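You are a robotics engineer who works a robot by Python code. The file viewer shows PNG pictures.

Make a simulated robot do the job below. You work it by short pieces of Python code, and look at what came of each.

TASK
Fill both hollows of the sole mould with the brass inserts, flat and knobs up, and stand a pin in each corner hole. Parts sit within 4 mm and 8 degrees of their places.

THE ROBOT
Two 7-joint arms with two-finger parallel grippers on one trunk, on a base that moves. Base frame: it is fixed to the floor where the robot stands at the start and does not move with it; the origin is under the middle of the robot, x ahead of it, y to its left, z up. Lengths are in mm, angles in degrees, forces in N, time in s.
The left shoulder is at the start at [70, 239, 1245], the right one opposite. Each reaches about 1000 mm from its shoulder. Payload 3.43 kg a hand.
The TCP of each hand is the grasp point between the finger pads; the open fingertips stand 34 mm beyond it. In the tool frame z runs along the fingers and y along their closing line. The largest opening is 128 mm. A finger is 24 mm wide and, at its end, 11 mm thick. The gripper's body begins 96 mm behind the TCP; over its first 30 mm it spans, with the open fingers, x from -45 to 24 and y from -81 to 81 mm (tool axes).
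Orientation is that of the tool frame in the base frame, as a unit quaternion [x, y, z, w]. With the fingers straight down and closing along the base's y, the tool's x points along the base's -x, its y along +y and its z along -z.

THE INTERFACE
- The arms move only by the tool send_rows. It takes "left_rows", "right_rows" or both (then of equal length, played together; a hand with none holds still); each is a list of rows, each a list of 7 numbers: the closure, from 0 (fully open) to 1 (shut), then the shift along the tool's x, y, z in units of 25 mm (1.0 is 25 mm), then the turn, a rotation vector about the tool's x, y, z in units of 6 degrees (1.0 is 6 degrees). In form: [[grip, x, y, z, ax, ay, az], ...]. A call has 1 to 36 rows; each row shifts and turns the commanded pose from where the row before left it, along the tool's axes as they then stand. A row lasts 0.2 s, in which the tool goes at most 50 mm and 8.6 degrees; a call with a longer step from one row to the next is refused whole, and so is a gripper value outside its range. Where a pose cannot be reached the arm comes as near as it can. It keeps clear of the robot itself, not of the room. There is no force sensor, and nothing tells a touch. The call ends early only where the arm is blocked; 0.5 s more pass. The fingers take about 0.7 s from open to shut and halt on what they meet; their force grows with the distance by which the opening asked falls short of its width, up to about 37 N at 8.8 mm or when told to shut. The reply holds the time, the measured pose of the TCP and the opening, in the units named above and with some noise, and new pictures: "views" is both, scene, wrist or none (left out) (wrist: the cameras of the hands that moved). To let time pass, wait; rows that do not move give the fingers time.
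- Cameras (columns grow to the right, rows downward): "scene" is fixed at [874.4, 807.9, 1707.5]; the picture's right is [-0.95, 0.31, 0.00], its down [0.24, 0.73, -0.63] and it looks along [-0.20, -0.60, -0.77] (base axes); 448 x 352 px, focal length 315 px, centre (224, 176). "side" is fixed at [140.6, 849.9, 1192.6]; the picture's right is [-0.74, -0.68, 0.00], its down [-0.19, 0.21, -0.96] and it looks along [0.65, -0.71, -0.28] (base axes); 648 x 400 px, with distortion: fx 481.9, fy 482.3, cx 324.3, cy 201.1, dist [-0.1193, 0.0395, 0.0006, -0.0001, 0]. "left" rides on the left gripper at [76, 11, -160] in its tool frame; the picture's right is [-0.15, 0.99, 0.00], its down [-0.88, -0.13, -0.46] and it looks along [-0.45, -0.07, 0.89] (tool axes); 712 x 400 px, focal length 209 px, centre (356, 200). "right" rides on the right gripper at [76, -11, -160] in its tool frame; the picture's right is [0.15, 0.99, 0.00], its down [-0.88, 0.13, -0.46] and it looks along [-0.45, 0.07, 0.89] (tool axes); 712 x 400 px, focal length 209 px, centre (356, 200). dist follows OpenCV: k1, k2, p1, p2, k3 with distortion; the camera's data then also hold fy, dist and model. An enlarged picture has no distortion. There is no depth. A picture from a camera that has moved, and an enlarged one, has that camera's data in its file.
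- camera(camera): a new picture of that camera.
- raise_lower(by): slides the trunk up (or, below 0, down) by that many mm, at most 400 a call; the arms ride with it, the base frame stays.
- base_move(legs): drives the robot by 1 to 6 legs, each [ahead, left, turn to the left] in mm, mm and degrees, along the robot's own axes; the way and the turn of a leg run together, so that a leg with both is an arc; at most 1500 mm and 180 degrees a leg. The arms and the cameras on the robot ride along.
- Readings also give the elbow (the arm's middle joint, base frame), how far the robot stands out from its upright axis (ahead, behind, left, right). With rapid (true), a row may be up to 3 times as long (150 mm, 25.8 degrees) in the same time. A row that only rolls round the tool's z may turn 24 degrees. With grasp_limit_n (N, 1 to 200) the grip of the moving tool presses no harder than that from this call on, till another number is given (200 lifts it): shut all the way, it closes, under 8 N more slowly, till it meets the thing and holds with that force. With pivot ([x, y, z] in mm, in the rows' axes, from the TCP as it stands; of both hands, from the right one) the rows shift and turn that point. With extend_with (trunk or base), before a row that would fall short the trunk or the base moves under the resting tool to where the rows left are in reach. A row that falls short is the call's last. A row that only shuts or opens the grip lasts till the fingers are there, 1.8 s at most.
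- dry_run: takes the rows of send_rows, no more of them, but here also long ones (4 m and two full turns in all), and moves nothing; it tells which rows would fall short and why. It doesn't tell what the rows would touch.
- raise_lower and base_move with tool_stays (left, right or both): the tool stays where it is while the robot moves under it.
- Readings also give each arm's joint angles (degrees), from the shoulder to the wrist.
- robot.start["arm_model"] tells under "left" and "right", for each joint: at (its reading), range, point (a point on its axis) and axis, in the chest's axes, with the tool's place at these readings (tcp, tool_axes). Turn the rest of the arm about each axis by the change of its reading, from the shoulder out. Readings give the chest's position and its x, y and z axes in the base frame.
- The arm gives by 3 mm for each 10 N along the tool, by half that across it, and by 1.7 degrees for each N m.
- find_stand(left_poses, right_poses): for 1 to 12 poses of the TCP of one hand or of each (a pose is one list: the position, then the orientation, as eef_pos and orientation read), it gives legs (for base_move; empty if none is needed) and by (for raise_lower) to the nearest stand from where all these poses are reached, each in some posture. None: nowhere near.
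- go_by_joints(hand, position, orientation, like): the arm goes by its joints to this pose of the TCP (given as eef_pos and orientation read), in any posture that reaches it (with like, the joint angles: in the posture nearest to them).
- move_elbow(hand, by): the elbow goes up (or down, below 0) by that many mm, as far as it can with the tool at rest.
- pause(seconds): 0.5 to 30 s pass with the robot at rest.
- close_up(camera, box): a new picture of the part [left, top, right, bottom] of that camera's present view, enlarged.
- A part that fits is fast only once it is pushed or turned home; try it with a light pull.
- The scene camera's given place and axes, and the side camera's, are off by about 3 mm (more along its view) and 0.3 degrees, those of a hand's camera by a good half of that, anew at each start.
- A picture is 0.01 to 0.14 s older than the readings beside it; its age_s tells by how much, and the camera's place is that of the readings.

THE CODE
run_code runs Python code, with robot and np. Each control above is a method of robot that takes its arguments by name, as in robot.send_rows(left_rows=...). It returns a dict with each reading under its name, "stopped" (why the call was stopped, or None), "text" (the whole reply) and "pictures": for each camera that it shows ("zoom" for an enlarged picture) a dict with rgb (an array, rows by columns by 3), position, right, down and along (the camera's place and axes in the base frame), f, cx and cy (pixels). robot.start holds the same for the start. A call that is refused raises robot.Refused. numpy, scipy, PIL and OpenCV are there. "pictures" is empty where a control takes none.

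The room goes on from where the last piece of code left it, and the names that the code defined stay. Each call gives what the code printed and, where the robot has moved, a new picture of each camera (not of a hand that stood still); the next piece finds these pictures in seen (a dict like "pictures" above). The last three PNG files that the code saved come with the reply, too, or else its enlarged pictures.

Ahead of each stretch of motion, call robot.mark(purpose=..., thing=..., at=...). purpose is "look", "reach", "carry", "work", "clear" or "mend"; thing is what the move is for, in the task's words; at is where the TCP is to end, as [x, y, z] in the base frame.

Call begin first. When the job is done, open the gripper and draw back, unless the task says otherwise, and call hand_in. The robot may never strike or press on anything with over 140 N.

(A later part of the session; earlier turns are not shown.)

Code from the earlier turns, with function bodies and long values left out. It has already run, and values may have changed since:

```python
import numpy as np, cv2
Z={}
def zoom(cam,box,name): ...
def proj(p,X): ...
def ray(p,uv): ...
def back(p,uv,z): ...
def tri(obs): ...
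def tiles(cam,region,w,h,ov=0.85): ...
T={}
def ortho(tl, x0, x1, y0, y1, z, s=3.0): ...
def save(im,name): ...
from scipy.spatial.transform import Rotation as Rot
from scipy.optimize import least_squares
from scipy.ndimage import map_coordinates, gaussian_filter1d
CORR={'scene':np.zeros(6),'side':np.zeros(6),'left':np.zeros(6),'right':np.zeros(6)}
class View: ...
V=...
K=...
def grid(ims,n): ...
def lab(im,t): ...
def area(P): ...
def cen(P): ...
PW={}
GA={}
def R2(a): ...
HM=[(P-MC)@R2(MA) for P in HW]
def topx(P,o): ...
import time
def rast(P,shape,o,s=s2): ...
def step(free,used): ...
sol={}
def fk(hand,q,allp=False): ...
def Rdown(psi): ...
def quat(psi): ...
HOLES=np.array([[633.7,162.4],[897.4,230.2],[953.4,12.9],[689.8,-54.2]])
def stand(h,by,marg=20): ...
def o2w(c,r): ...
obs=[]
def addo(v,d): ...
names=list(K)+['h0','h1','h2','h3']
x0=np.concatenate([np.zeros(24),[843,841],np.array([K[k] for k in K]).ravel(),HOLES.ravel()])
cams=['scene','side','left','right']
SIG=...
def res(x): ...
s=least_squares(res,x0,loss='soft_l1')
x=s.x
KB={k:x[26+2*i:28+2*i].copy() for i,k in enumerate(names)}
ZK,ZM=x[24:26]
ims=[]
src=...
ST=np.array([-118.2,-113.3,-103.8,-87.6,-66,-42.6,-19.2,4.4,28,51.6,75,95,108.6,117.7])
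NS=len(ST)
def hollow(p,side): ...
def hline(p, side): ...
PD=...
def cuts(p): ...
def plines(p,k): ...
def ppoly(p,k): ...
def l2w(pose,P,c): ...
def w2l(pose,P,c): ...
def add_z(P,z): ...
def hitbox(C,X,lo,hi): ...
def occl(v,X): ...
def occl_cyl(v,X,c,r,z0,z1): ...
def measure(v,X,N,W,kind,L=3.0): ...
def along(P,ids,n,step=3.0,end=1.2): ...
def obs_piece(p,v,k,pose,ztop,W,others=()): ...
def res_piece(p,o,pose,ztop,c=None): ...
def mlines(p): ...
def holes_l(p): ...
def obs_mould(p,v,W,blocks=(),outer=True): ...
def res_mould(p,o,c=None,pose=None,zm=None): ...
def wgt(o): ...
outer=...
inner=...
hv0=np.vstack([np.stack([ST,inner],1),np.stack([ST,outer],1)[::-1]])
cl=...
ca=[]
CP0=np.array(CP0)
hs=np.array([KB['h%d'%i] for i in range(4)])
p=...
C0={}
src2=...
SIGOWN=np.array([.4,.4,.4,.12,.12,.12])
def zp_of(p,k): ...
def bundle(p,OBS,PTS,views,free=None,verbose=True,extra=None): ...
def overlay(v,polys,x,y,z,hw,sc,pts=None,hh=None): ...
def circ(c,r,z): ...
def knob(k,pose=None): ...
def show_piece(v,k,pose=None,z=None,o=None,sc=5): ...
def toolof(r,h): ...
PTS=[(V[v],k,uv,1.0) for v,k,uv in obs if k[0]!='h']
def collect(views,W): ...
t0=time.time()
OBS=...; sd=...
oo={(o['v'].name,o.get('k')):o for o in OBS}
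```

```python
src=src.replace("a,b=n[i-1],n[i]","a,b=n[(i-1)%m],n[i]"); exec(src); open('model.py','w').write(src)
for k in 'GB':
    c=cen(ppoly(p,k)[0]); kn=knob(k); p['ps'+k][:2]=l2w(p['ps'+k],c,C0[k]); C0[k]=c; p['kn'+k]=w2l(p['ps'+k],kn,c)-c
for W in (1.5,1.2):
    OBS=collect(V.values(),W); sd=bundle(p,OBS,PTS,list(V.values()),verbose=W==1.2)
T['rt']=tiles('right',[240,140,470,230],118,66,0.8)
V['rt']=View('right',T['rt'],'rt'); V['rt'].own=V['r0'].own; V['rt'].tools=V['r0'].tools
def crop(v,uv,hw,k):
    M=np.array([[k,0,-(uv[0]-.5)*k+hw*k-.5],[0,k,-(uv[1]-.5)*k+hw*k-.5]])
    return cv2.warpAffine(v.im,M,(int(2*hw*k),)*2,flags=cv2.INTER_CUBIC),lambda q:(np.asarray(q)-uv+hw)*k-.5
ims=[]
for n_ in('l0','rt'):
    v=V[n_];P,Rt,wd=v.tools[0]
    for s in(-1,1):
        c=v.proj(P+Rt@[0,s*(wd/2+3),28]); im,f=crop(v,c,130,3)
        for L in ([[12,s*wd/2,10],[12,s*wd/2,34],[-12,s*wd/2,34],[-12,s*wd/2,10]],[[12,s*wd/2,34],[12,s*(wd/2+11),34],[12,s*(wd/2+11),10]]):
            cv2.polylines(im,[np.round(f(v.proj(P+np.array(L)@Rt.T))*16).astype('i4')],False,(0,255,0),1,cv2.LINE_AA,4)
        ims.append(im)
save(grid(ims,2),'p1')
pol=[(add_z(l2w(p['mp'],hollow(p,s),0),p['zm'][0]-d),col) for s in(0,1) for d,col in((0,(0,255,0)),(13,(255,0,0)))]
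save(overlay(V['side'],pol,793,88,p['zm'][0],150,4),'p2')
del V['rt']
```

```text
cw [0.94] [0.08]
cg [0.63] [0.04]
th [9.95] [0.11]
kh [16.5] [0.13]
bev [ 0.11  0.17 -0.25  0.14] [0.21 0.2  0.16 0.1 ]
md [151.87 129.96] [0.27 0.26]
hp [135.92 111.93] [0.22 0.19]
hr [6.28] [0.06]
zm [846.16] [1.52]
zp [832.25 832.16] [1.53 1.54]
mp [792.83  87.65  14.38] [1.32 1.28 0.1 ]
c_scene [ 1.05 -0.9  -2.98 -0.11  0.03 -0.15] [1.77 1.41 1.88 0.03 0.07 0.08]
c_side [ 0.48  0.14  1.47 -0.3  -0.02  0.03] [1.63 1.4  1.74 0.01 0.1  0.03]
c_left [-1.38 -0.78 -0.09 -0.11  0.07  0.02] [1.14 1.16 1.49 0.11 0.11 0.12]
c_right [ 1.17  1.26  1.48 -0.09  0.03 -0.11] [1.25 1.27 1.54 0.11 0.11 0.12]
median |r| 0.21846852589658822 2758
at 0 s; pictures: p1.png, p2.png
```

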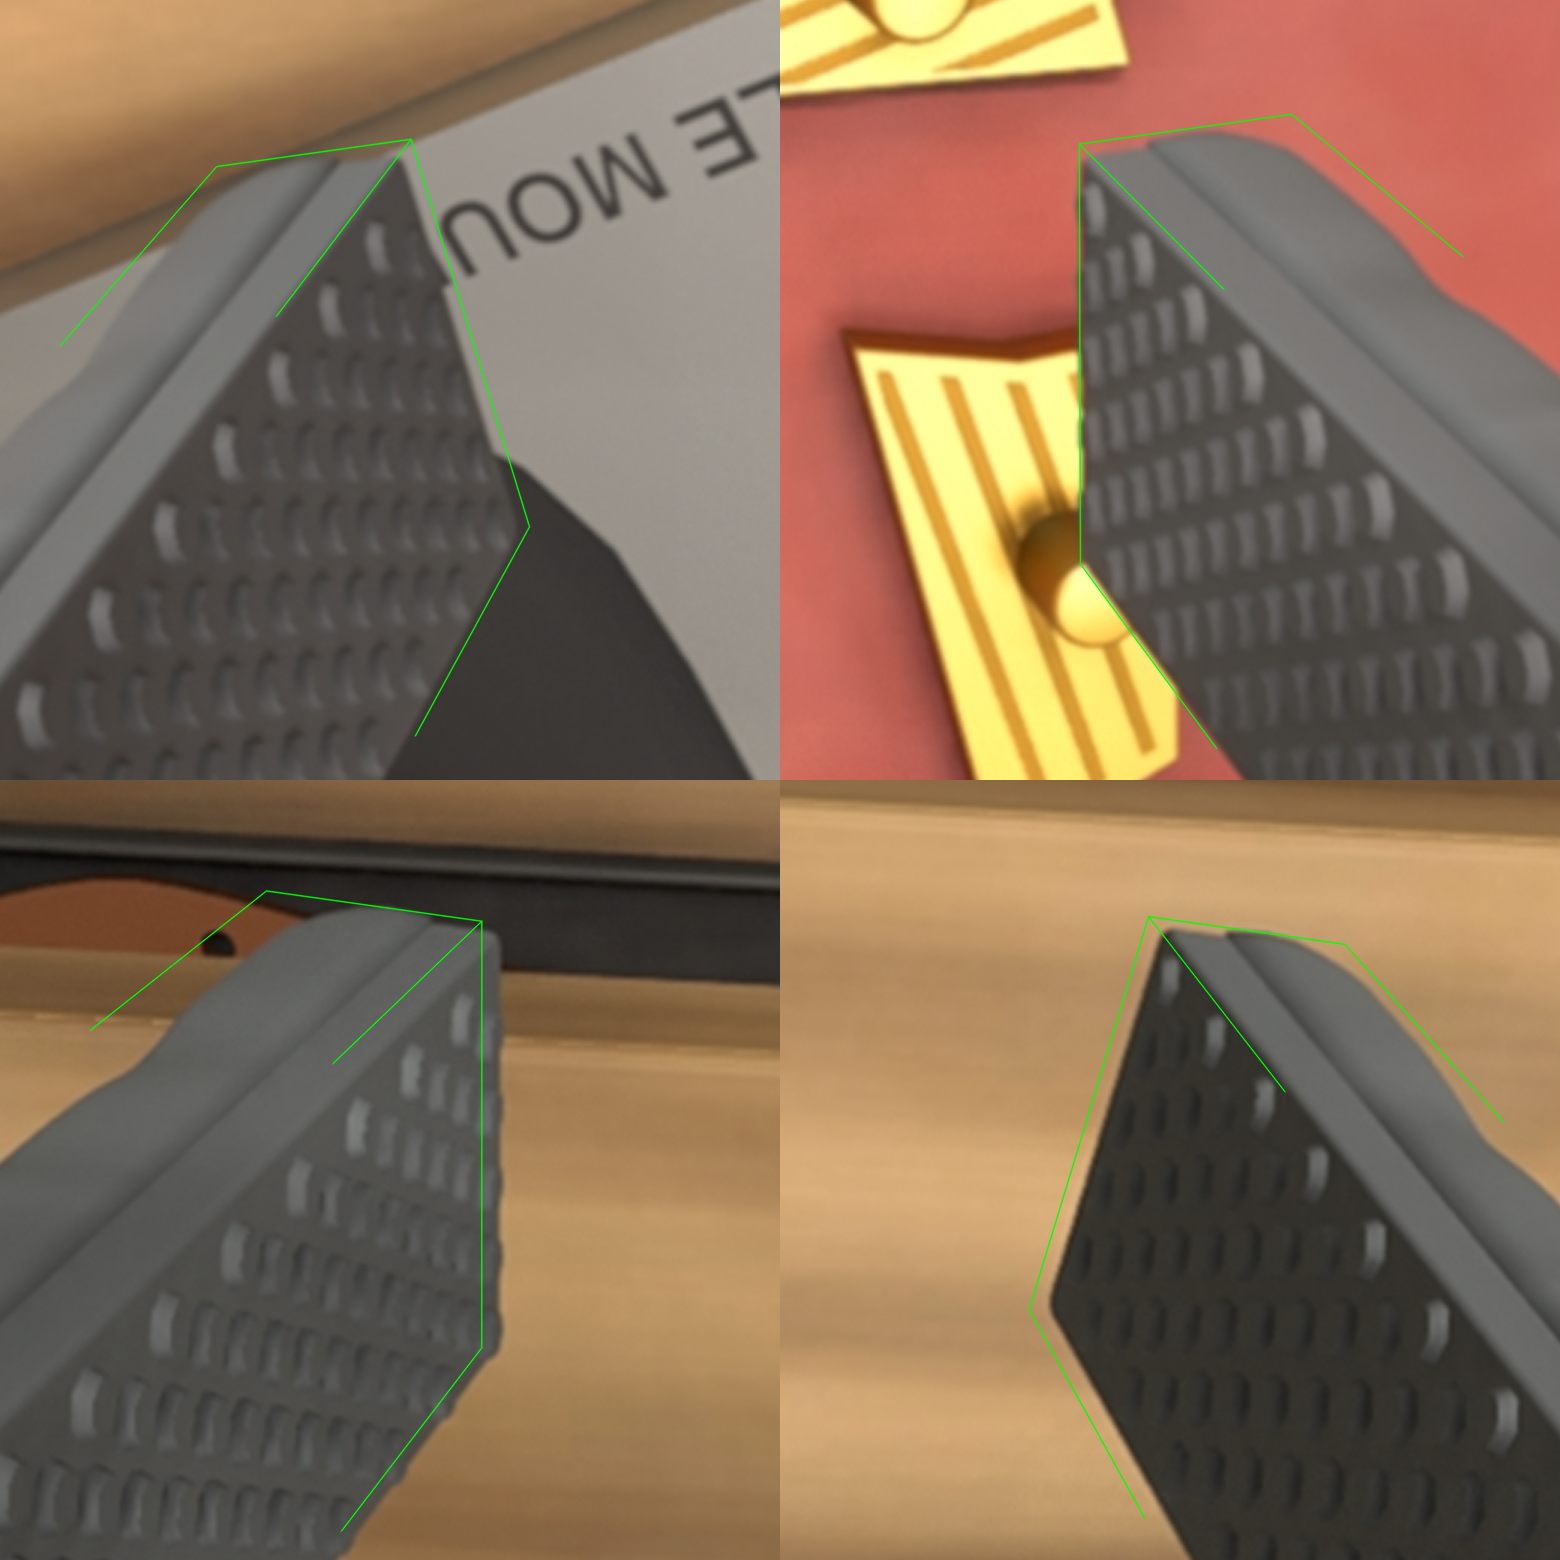

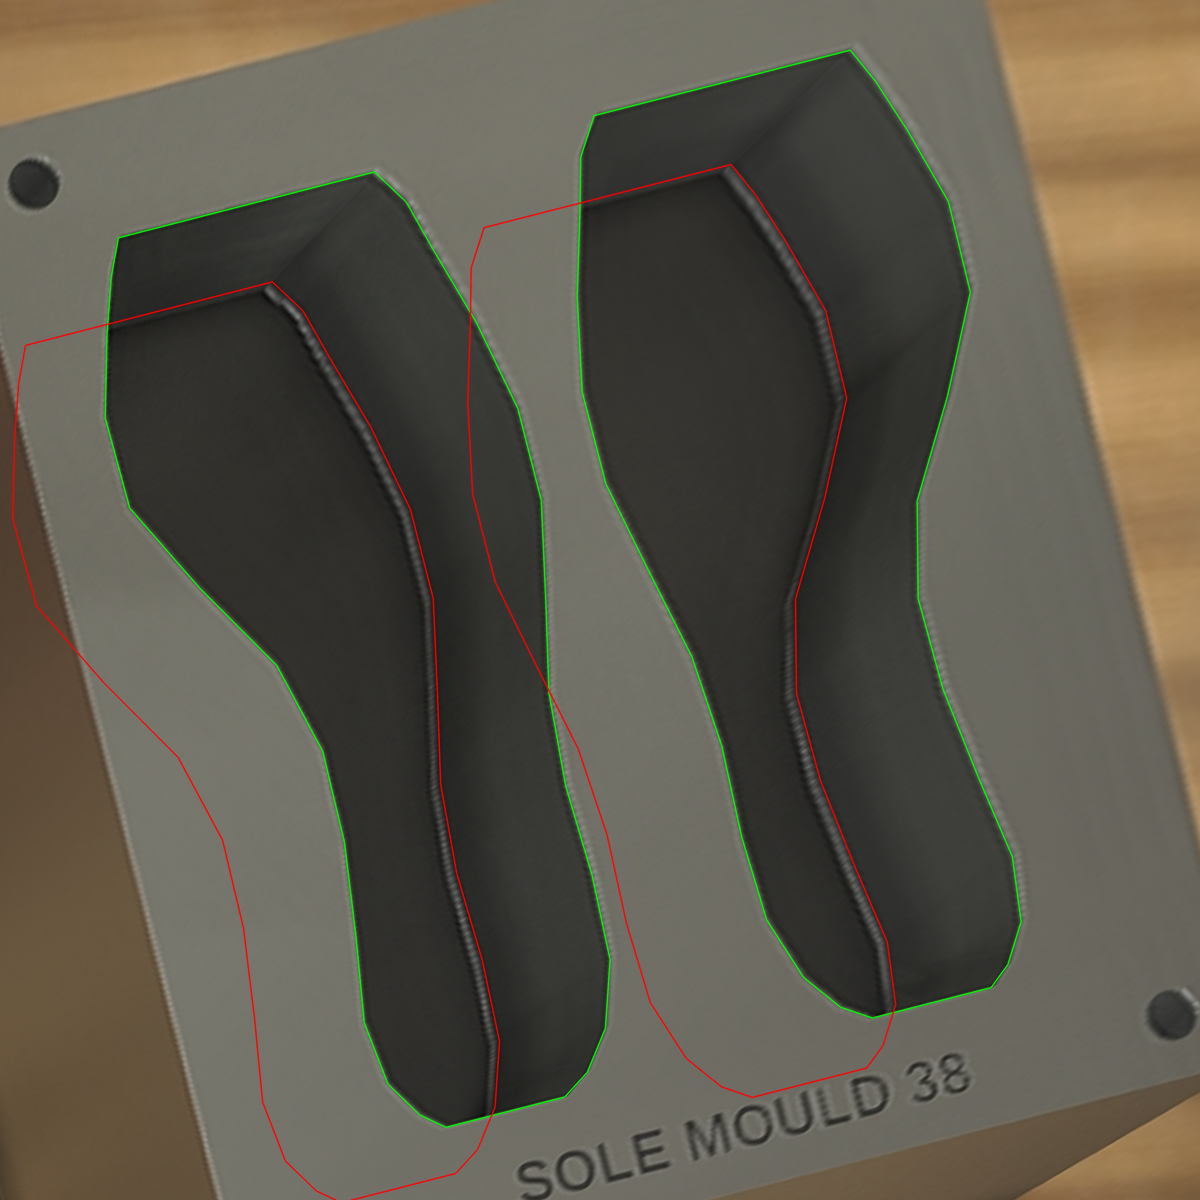

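```python
p['dep']=np.array([13.9])
FING=[]
for n_,offs in (('l0',{-1:(-9.5,6.5),1:(.5,3.5)}),('r0',{-1:(17,7),1:(18,4)})):
    v=V[n_];P,Rt,wd=v.tools[0]
    for s in(-1,1):
        X=P+np.array([[12,s*wd/2,34],[-12,s*wd/2,34]])@Rt.T
        FING.append((v,X,v.proj(X).mean(0)+np.array(offs[s])/3))
def fing_blocks(): return [(lambda q,v=v,X=X,uv=uv:(v.proj(X,q['c_'+v.cam]).mean(0)-uv)/1.7,['c_'+v.cam],False) for v,X,uv in FING]
sd=bundle(p,OBS,PTS,list(V.values()),extra=fing_blocks())
print(repr(robot.start['left_orientation']),repr(robot.start['left_eef_pos']))
g=knob('G')
robot.mark(purpose='reach',thing='brass insert for the left heel',at=[float(g[0]),float(g[1]),872.0])
r=robot.base_move(legs=[[200,52,5]]); print(r['text'])
LAST=r
```

```text
cw [0.95] [0.08]
cg [0.63] [0.04]
th [9.96] [0.11]
kh [16.51] [0.13]
bev [ 0.11  0.18 -0.23  0.14] [0.21 0.2  0.15 0.1 ]
md [151.98 130.07] [0.24 0.22]
hp [136.02 112.03] [0.19 0.15]
hr [6.28] [0.06]
zm [845.15] [0.8]
zp [831.23 831.13] [0.81 0.82]
mp [793.03  87.25  14.38] [0.67 0.58 0.08]
dep [13.9] [100.]
c_scene [ 0.95 -0.4  -2.8  -0.11  0.04 -0.15] [1.39 0.88 1.32 0.03 0.06 0.06]
c_side [ 0.47  0.98  1.38 -0.3  -0.02  0.03] [1.24 0.73 1.16 0.01 0.08 0.02]
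c_left [-1.45 -1.19  0.56 -0.14  0.04  0.01] [0.42 0.42 0.52 0.11 0.1  0.1 ]
c_right [ 0.5   0.87  1.78 -0.09  0.08 -0.13] [0.43 0.41 0.53 0.1  0.1  0.1 ]
median |r| 0.22124230151600008 2766
[0.0, 1.0, 0.0, -0.001] [566.2, 208.4, 1166.1]
time_s: 2.6
left_eef_pos: [740.3, 317.7, 1167.7]
left_orientation: [-0.045, 0.999, 0.0, -0.001]
left_gripper_width: 128.2
left_joint angles: [96.9, 40.3, -74.0, 106.2, -78.9, 107.9, -111.5]
left_elbow: [564.3, 589.1, 1298.1]
right_eef_pos: [702.9, -66.4, 1094.4]
right_orientation: [-0.045, 0.999, -0.001, 0.0]
right_gripper_width: 128.0
right_joint angles: [86.8, 39.5, -70.7, 122.5, -82.8, 105.8, -96.4]
right_elbow: [660.3, -389.0, 1235.7]
trunk travel left (down, up): [-725.0, 215.0]
robot x, y, heading: [195.0, 62.6, 5.1]
stands out: [616.0, 299.0, 571.0, 566.0]
chest position: [200.4, 61.3, 1244.2]
chest axes: [[0.9961, 0.0882, -0.0038], [-0.0882, 0.9961, 0.0], [0.0038, 0.0003, 1.0]]
at 3 s; pictures: scene, right, left, side
```

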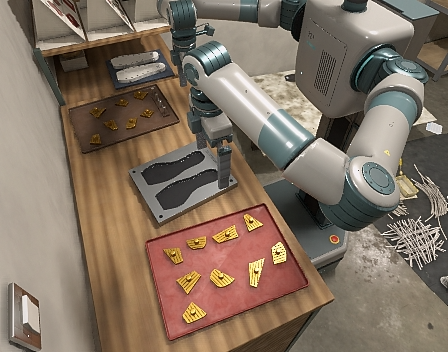

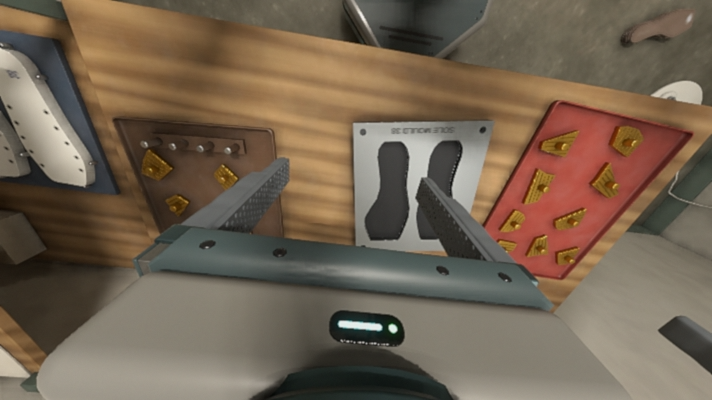

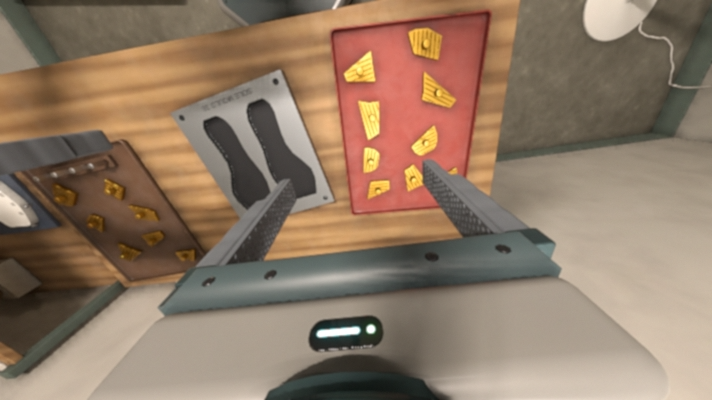

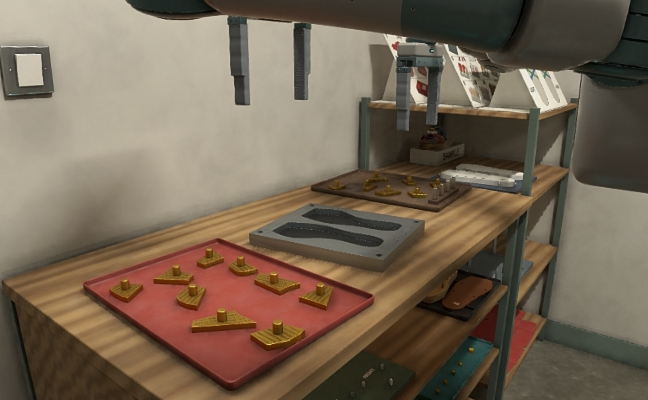

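```python
print(r['left_orientation'],r['left_eef_pos'],r['pictures'].keys())
def grab(hand,name,pts,r,pad=8):
    pc=robot.camera(camera=hand)['pictures'][hand]
    uv=proj(pc,np.asarray(pts,float)); 
    w,h=(118,66) if hand in('left','right') else ((74,58) if hand=='scene' else (108,66))
    Hh,Ww=pc['rgb'].shape[:2]
    ymax=275 if hand in('left','right') else Hh
    l,t=np.maximum(uv.min(0)-pad,0); rr,b=np.minimum(uv.max(0)+pad,[Ww,ymax])
    if rr-l<w: l=min(max(0,(l+rr-w)/2),Ww-w); rr=l+w
    if b-t<h: t=min(max(0,(t+b-h)/2),Hh-h); b=t+h
    v=View(hand,tiles(hand,[l,t,rr,b],w,h,0.9),name)
    v.tools=[toolof(r,h_) for h_ in('left','right')]; v.read={k:r[k] for k in r if k not in('pictures','text')}
    return v
def box(x0,x1,y0,y1,z): return [[x,y,z] for x in(x0,x1) for y in(y0,y1)]
BRED=box(555,925,295,585,830);BBRN=box(760,1110,-500,-180,830)
def mcorners(): return add_z(l2w(p['mp'],p['md']*[[1,1],[1,-1],[-1,1],[-1,-1]],0),p['zm'][0]).tolist()
t0=time.time()
V['l1']=grab('left','l1',BRED+BBRN+mcorners(),r); V['r1']=grab('right','r1',BRED+BBRN+mcorners(),r)
print(time.time()-t0,V['l1'].im.shape)
for v in(V['l1'],V['r1'],V['l0'],V['r0']):
    P,Rt,_=v.tools[0 if v.cam=='left' or len(v.tools)==1 else 1]; print(v.name,np.round((v.C0-P)@Rt,2),np.round(v.R0@Rt,4).tolist())
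save(grid([show_piece(V[n],k,sc=4) for n in('l1','r1') for k in 'DFMP'],4),'p1')
```

```text
[-0.045, 0.999, 0.0, -0.001] [740.3, 317.7, 1167.7] dict_keys(['scene'])
55.64150619506836 (1601, 2957, 3)
l1 [  75.63   11.03 -159.95] [[-0.1477, 0.989, -0.0005], [-0.8794, -0.1316, -0.4576], [-0.4527, -0.0671, 0.8891]]
r1 [  76.93  -10.34 -158.47] [[0.1437, 0.9896, -0.0013], [-0.8812, 0.1274, -0.4552], [-0.4504, 0.0666, 0.8904]]
l0 [  75.82   11.3  -160.65] [[-0.1442, 0.9895, -0.0026], [-0.8801, -0.1294, -0.4568], [-0.4523, -0.0636, 0.8896]]
r0 [  76.2  -10.7 -159.8] [[0.1478, 0.989, -0.0004], [-0.8804, 0.1314, -0.4557], [-0.4506, 0.0677, 0.8902]]
at 3 s; pictures: p1.png
```

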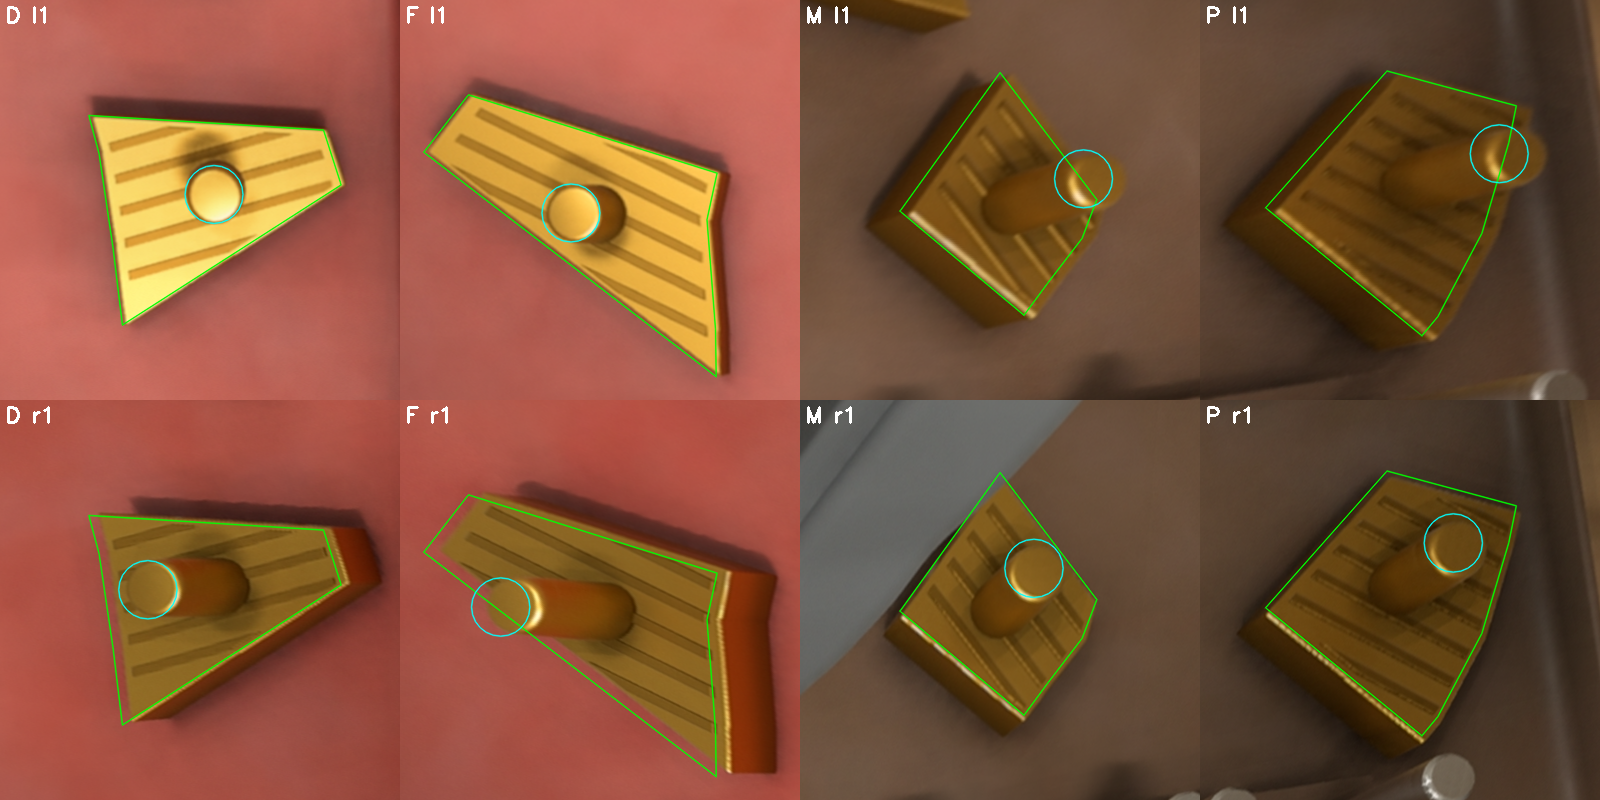

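```python
SIGOWN=np.array([.55,.55,.55,.14,.14,.14])
MNT={}
for h,sg in(('left',1),('right',-1)):
    t=np.array([76,11.1*sg,-160.]); al=np.array([-76,-11.2*sg,150.]); al/=np.linalg.norm(al); ri=np.array([-11.2*sg,76,0]); ri/=np.linalg.norm(ri)
    MNT[h]=(t,np.array([ri,np.cross(al,ri),al])); print(np.round(MNT[h][1],4).tolist())
def vtool(v,own=True):
    C,R=v.pose(v.own if own else np.zeros(6)); t,Rm=MNT[v.cam]; Rt=R.T@Rm; return C-Rt@t,Rt
FING2=[]
for v,X,uv in FING:
    P,Rt,wd=v.tools[0]; Xt=(X-P)@Rt; P2,Rt2=vtool(v,False); FING2.append((v,P2+Xt@Rt2.T,uv))
FING=FING2
GONE=set()
def register(v,Ws=(3.5,2,1.2),blocks=(),pieces=True):
    for W in Ws:
        O=[obs_mould(p,v,W,blocks)]
        if pieces: O+=[obs_piece(p,v,k,p['ps'+k],zp_of(p,k),W,[knob(j) for j in PD if j!=k and j not in v.gone]) for k in PD if k not in v.gone]
        O=[o for o in O if len(o['uv'])]
        def f(x):
            c=CORR[v.cam]+x
            return np.concatenate([wgt(o)*(res_mould(p,o,c) if o['t']=='mould' else res_piece(p,o,p['ps'+o['k']],zp_of(p,o['k']),c)) for o in O]+[x/SIGOWN*.7])
        s=least_squares(f,v.own,loss='cauchy',f_scale=max(1.5,W*1.5)); v.own=s.x
    print(v.name,'own',np.round(v.own,2),'n',len(s.fun),'med',np.round(np.median(abs(s.fun)),2))
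    return O
for v in V.values(): v.gone=set()
register(V['l1']);register(V['r1'])
for W in (1.2,1.0):
    OBS=collect(V.values(),W); sd=bundle(p,OBS,PTS,list(V.values()),verbose=W==1.0,extra=fing_blocks())
for v in V.values(): print(v.name,np.round(v.own,2))
print(np.round(sd['co'],2),np.round(sd['ca'],2))
print(np.round(p['hv'].reshape(-1,2),1).tolist())
save(grid([show_piece(V['l1' if k<'J' or k in 'JKLN' else 'r1'],k,sc=4) for k in sorted(PD)],4),'p1')
```

```text
[[-0.1458, 0.9893, 0.0], [-0.8806, -0.1298, -0.4558], [-0.451, -0.0665, 0.8901]]
[[0.1458, 0.9893, 0.0], [-0.8806, 0.1298, -0.4558], [-0.451, 0.0665, 0.8901]]
l1 own [ 0.28  0.48  0.59 -0.08 -0.11  0.06] n 732 med 0.36
r1 own [-1.14  1.29 -0.54 -0.04 -0.2   0.07] n 658 med 0.47
cw [0.99] [0.05]
cg [0.59] [0.03]
th [9.95] [0.1]
kh [16.49] [0.12]
bev [ 0.11  0.26 -0.3   0.04] [0.17 0.17 0.12 0.07]
md [151.85 129.83] [0.18 0.15]
hp [135.9  111.92] [0.16 0.13]
hr [6.33] [0.04]
zm [845.54] [0.7]
zp [831.65 831.51] [0.71 0.72]
mp [792.41  87.75  14.35] [0.48 0.44 0.06]
dep [13.9] [100.]
c_scene [ 1.23 -0.33 -2.43 -0.11  0.02 -0.18] [1.   0.69 1.05 0.02 0.05 0.05]
c_side [-0.05  0.82  1.42 -0.3  -0.06  0.02] [1.07 0.63 1.   0.01 0.06 0.02]
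c_left [-0.7  -0.76  0.54 -0.12  0.    0.01] [0.36 0.35 0.5  0.09 0.08 0.09]
c_right [ 0.77  1.02  1.46 -0.16 -0.02 -0.11] [0.38 0.35 0.5  0.08 0.09 0.09]
median |r| 0.25745368789348666 4204
scene [0. 0. 0. 0. 0. 0.]
side [0. 0. 0. 0. 0. 0.]
l0 [-0.32 -0.32 -0.27 -0.07  0.13 -0.01]
r0 [ 0.75 -0.07  0.4   0.    0.06 -0.07]
l1 [-0.05 -0.29  0.39 -0.11 -0.05  0.03]
r1 [-0.59  0.73 -0.5   0.05 -0.09  0.02]
[0.12 0.13 0.12 0.11 0.15 0.13 0.13 0.14 0.16 0.13 0.11 0.11 0.09 0.16] [0.21 0.22 0.17 0.16 0.22 0.36 0.44 0.41 0.41 0.21 0.17 0.16 0.23 0.46]
[[-117.9, 39.6], [-113.3, 32.6], [-103.8, 25.5], [-87.5, 20.1], [-66.0, 19.2], [-42.6, 20.0], [-19.1, 18.3], [4.5, 13.2], [28.0, 8.2], [51.7, 8.2], [75.1, 12.9], [95.0, 18.7], [108.7, 22.4], [117.9, 28.4], [117.9, 94.4], [108.7, 98.6], [95.0, 103.3], [75.1, 108.8], [51.7, 108.6], [28.0, 96.6], [4.5, 82.7], [-19.1, 76.9], [-42.6, 77.3], [-66.0, 80.4], [-87.5, 83.8], [-103.8, 81.8], [-113.3, 75.9], [-117.9, 70.4]]
at 3 s; pictures: p1.png
```

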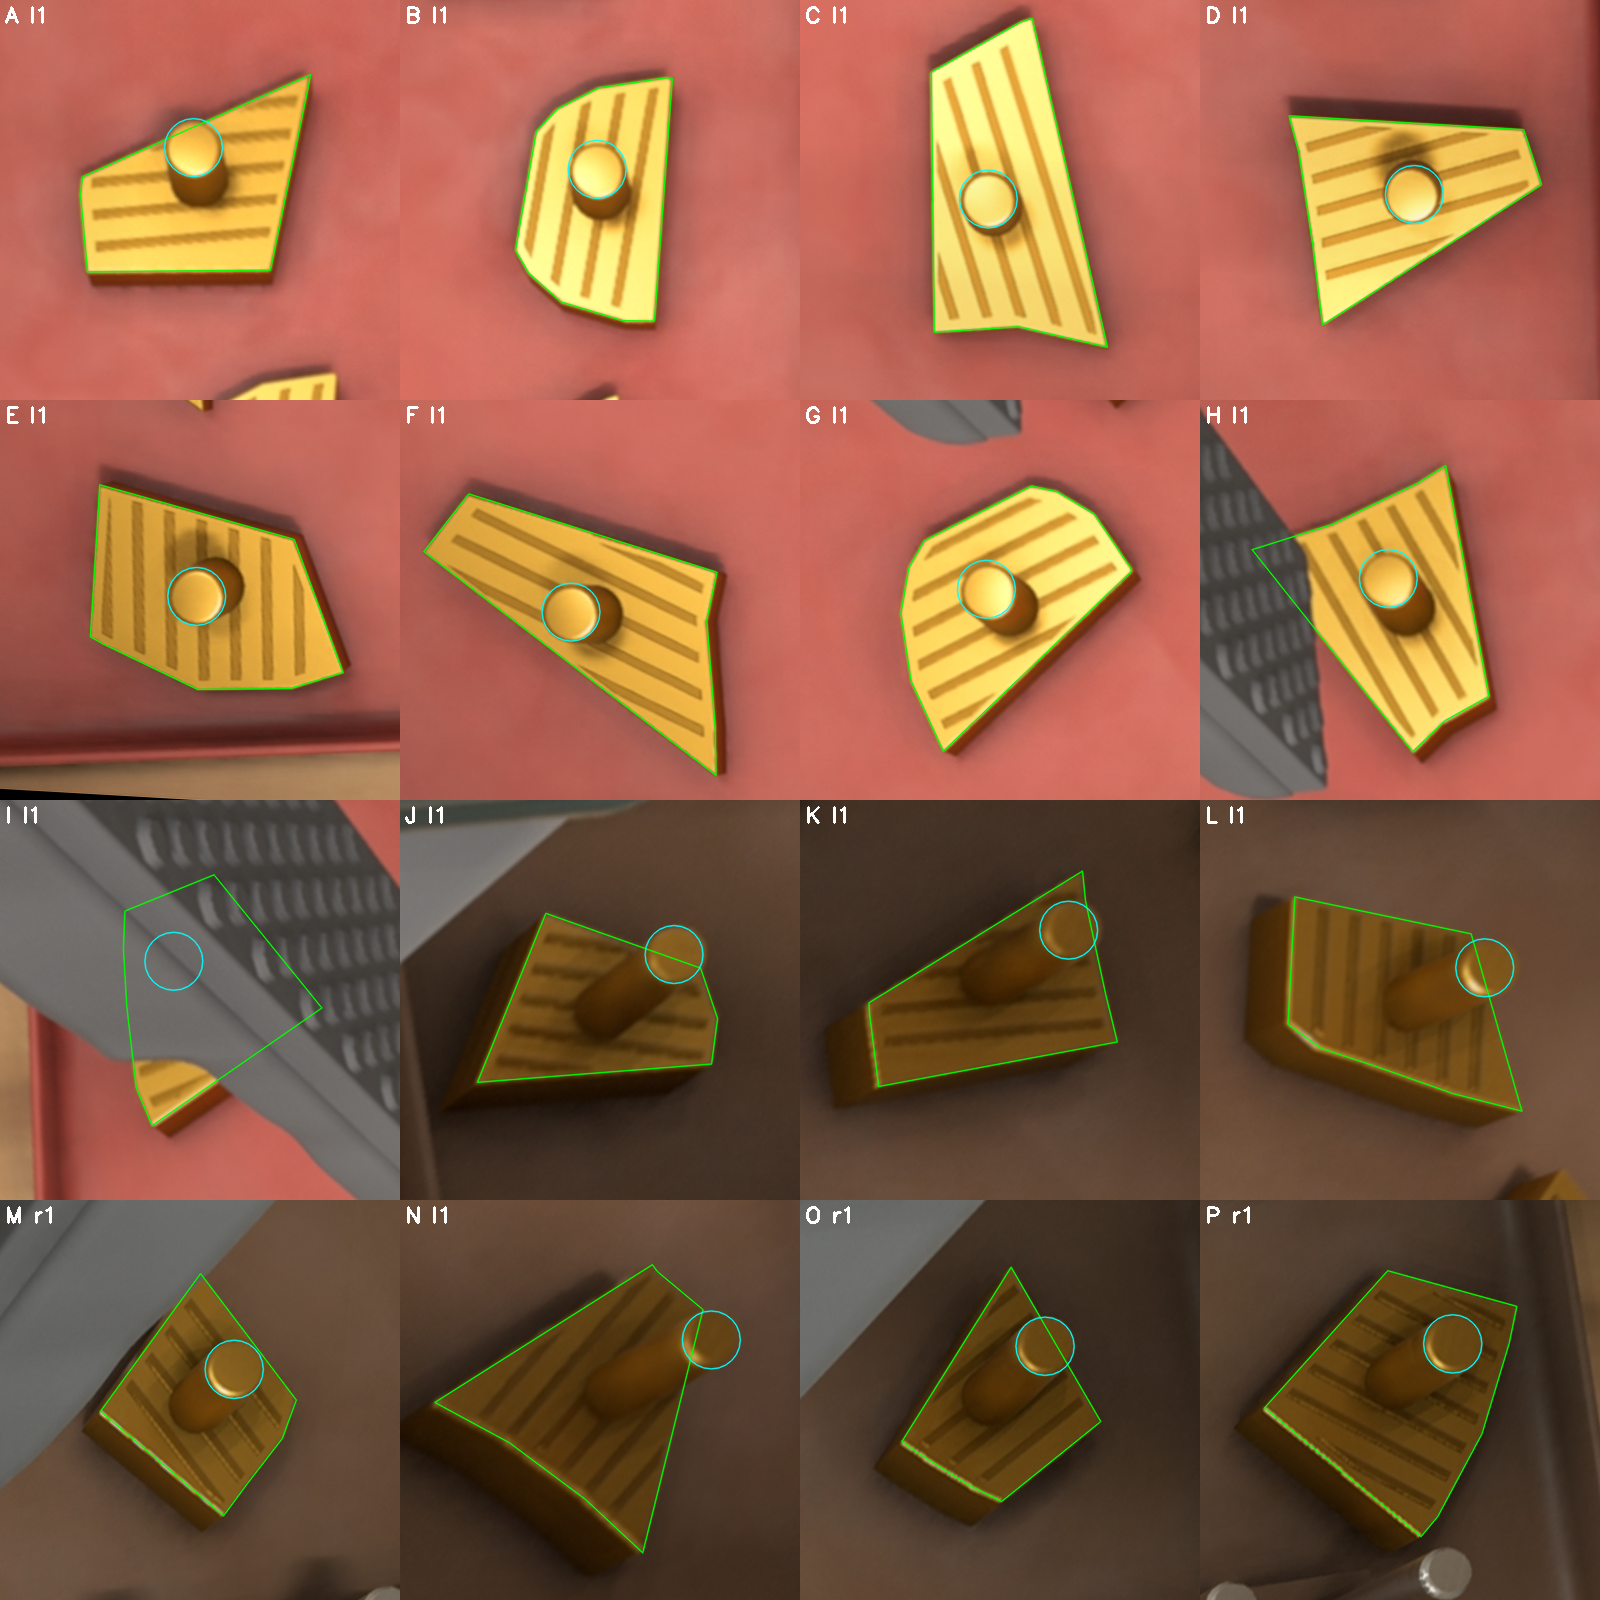

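```python
src3=r'''
def Rz(a): return Rot.from_euler('z',a,degrees=True).as_matrix()
def psi_of(R,near):
    a=np.degrees(np.arctan2(-R[0,1]-R[1,0],R[1,1]-R[0,0])); return near+(a-near+180)%360-180
def ramp(t,T,a):
    """0..1 over time T with smooth speed ramps of length a"""
    a=min(a,T/2); tt=np.linspace(0,T,401); v=np.sin(np.pi/2*np.clip(np.minimum(tt,T-tt)/a,0,1))**2
    s=np.concatenate([[0],np.cumsum(v[1:]+v[:-1])]); return np.interp(t,tt,s/s[-1])
def path(A,B,ztop=None,up=0,dn=0,n=None,vmax=42,Td=None):
    """A,B=(P,R,psi). rise to ztop; the sideways part starts after 'up' mm and ends 'dn' mm over the end"""
    (P0,R0,a0),(P1,R1,a1)=A,B; d=np.linalg.norm((P1-P0)[:2]); da=a1-a0
    if ztop is None:
        T=max(np.linalg.norm(P1-P0)/vmax,abs(da)/8.3); T=n or int(np.ceil(T+min(3,max(1.5,T))))
        t=np.arange(T+1); s=ramp(t,T,3); z=P0[2]+(P1[2]-P0[2])*s
    else:
        h0,h1=ztop-P0[2],ztop-P1[2]
        Tu=max(2.5,2+h0/30) if h0>0 else 1; Td=Td or (max(3,2+h1/22) if h1>0 else 1)
        tt=np.linspace(0,1,200)
        ta=Tu*np.interp(up/max(h0,1e-6),ramp(tt*Tu,Tu,2),tt) if up>0 else 0
        tb=Td*np.interp(dn/max(h1,1e-6),ramp(tt*Td,Td,2.5),tt) if dn>0 else 0
        Tl=max(d/vmax,abs(da)/8.3)+3; T=n or int(np.ceil(ta+Tl+tb)); Tl=T-ta-tb
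        t=np.arange(T+1); s=ramp(t-ta,Tl,3); z=P0[2]+h0*ramp(t,Tu,2)-h1*ramp(t-(T-Td),Td,2.5)
    dr=Rot.from_matrix(R0.T@Rz(-da)@R1).as_rotvec()
    return [(np.array([*(P0+(P1-P0)*si)[:2],zi]),Rz(da*si)@R0@Rot.from_rotvec(dr*si).as_matrix()) for si,zi in zip(s,z)]
def rows_of(ps,g):
    g=np.broadcast_to(g,len(ps)-1)
    return [[float(gi),*map(float,a[1].T@(b[0]-a[0])/25),*map(float,np.degrees(Rot.from_matrix(a[1].T@b[1]).as_rotvec())/6)] for gi,a,b in zip(g,ps[:-1],ps[1:])]
def gv(w): return 1-w/128
def pose_(xy,z,psi): return (np.array([xy[0],xy[1],z],float),Rdown(psi),psi)
def brief(r,h):
    P,R,w=toolof(r,h); print('t',r['time_s'],h,P,'psi',round(psi_of(R,CUR[h][2]),2),'tilt',np.round(np.degrees(R[:2,2]),2),'w',w,'q',r[h+'_joint angles'],'elb',r[h+'_elbow'],'chest z',r['chest position'][2],'stopped',r['stopped'])
def setcur(h,v):
    P,R=vtool(v); CUR[h]=(P,R,psi_of(R,CUR[h][2]))
'''
open('model3.py','w').write(src3); exec(src3)
CUR={'left':(0,0,5),'right':(0,0,5)}
setcur('left',V['l1']);setcur('right',V['r1']); print(CUR)
def rot_of(k): return (p['mp'][2]-p['ps'+k][2]+180)%360-180
print({k:round(rot_of(k),1) for k in PD})
ZG=p['zp'][0]+5.5+34
GL=pose_(knob('G'),ZG+40,194.35-rot_of('G')); GR=pose_((930,-290),990,-131)
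pr=path(CUR['right'],GR); pl=path(CUR['left'],GL,n=len(pr)-1)
n=len(pr)-1; g=np.minimum(1,np.arange(1,n+1)/8)*gv(30)
RL,RR=rows_of(pl,g),rows_of(pr,g); print(n,GL[0],GL[2])
print(robot.dry_run(left_rows=RL,right_rows=RR))
```

```text
{'left': (array([ 740.62365967,  317.71632199, 1167.17964586]), array([[-0.99604879, -0.08879024, -0.001761  ],
       [-0.08879219,  0.99604961,  0.0010618 ],
       [ 0.00165977,  0.00121397, -0.99999789]]), np.float64(5.094076009056209)), 'right': (array([ 702.40601876,  -65.89277114, 1093.65946377]), array([[-9.96044924e-01, -8.88503648e-02, -3.48530866e-04],
       [-8.88505213e-02,  9.96044864e-01,  4.62470913e-04],
       [ 3.06061669e-04,  4.91608955e-04, -9.99999832e-01]]), np.float64(5.097477807121891))}
{'G': np.float64(167.3), 'D': np.float64(-1.5), 'H': np.float64(-105.6), 'F': np.float64(-139.6), 'J': np.float64(-157.5), 'P': np.float64(42.4), 'I': np.float64(-7.8), 'M': np.float64(67.2), 'B': np.float64(114.4), 'K': np.float64(9.6), 'N': np.float64(-34.8), 'C': np.float64(86.9), 'A': np.float64(9.2), 'E': np.float64(103.3), 'L': np.float64(-72.6), 'O': np.float64(155.4)}
20 [774.06979692 476.7848319  911.14677353] 27.021062428725912
{'stopped': None, 'text': 'every row is in reach', 'every row is in reach': '', 'pictures': {}}
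at 3 s; pictures: scene, side
```

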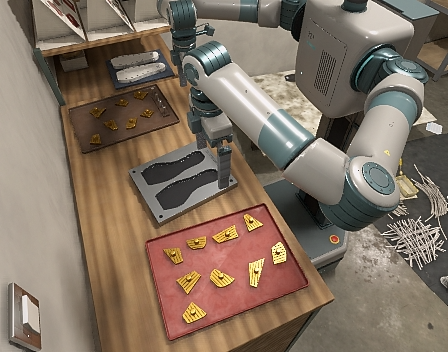

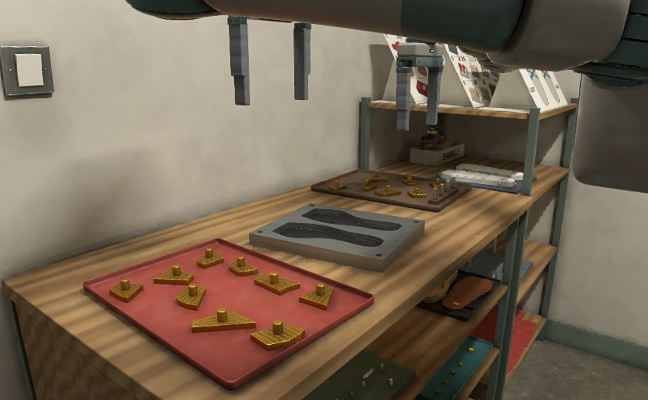

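```python
robot.mark(purpose='reach',thing='brass insert for the left heel',at=GL[0].tolist())
r=robot.send_rows(left_rows=RL,right_rows=RR); CUR['left']=GL;CUR['right']=GR
brief(r,'left');brief(r,'right'); LAST=r
V['l2']=grab('left','l2',box(680,925,320,585,830),r); V['r2']=grab('right','r2',BBRN,r)
for n_ in('l2','r2'):
    V[n_].gone=set(); register(V[n_]); P,R=vtool(V[n_]); print(P,psi_of(R,0),np.degrees(R[:2,2]), vtool(V[n_],False)[0])
save(grid([show_piece(V['l2'],k,sc=5) for k in 'GHI']+[show_piece(V['r2'],k,sc=5) for k in 'JKLNOP'],3),'p1')
```

```text
t 8.0 left [772.2 476.8 911.7] psi 26.96 tilt [-0.17 -0.28] w 29.8 q [80.2, 54.4, -90.2, 97.2, -96.6, 82.3, -114.9] elb [486.2, 658.9, 1199.1] chest z 1244.3 stopped None
t 8.0 right [ 928.4 -290.   992.3] psi -131.07 tilt [-0.09  0.21] w 30.3 q [84.8, 48.0, -82.9, 74.8, -94.1, 92.0, -17.4] elb [619.5, -441.1, 1220.5] chest z 1244.3 stopped None
l2 own [ 0.28 -0.2  -0.48 -0.2  -0.13 -0.06] n 161 med 0.36
[773.11531942 476.28400003 912.27243106] 26.92649767998327 [-0.28643239 -0.24292188] [774.25439816 475.9511005  912.20894571]
r2 own [ 2.37 -1.21 -1.37 -0.04  0.31  0.12] n 116 med 0.54
[ 931.63924851 -290.55088789  991.98246535] -131.0897305477056 [-0.42572332  0.34779998] [ 929.48016218 -291.32101352  991.37123805]
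at 8 s; pictures: scene, right, left, side, p1.png
```

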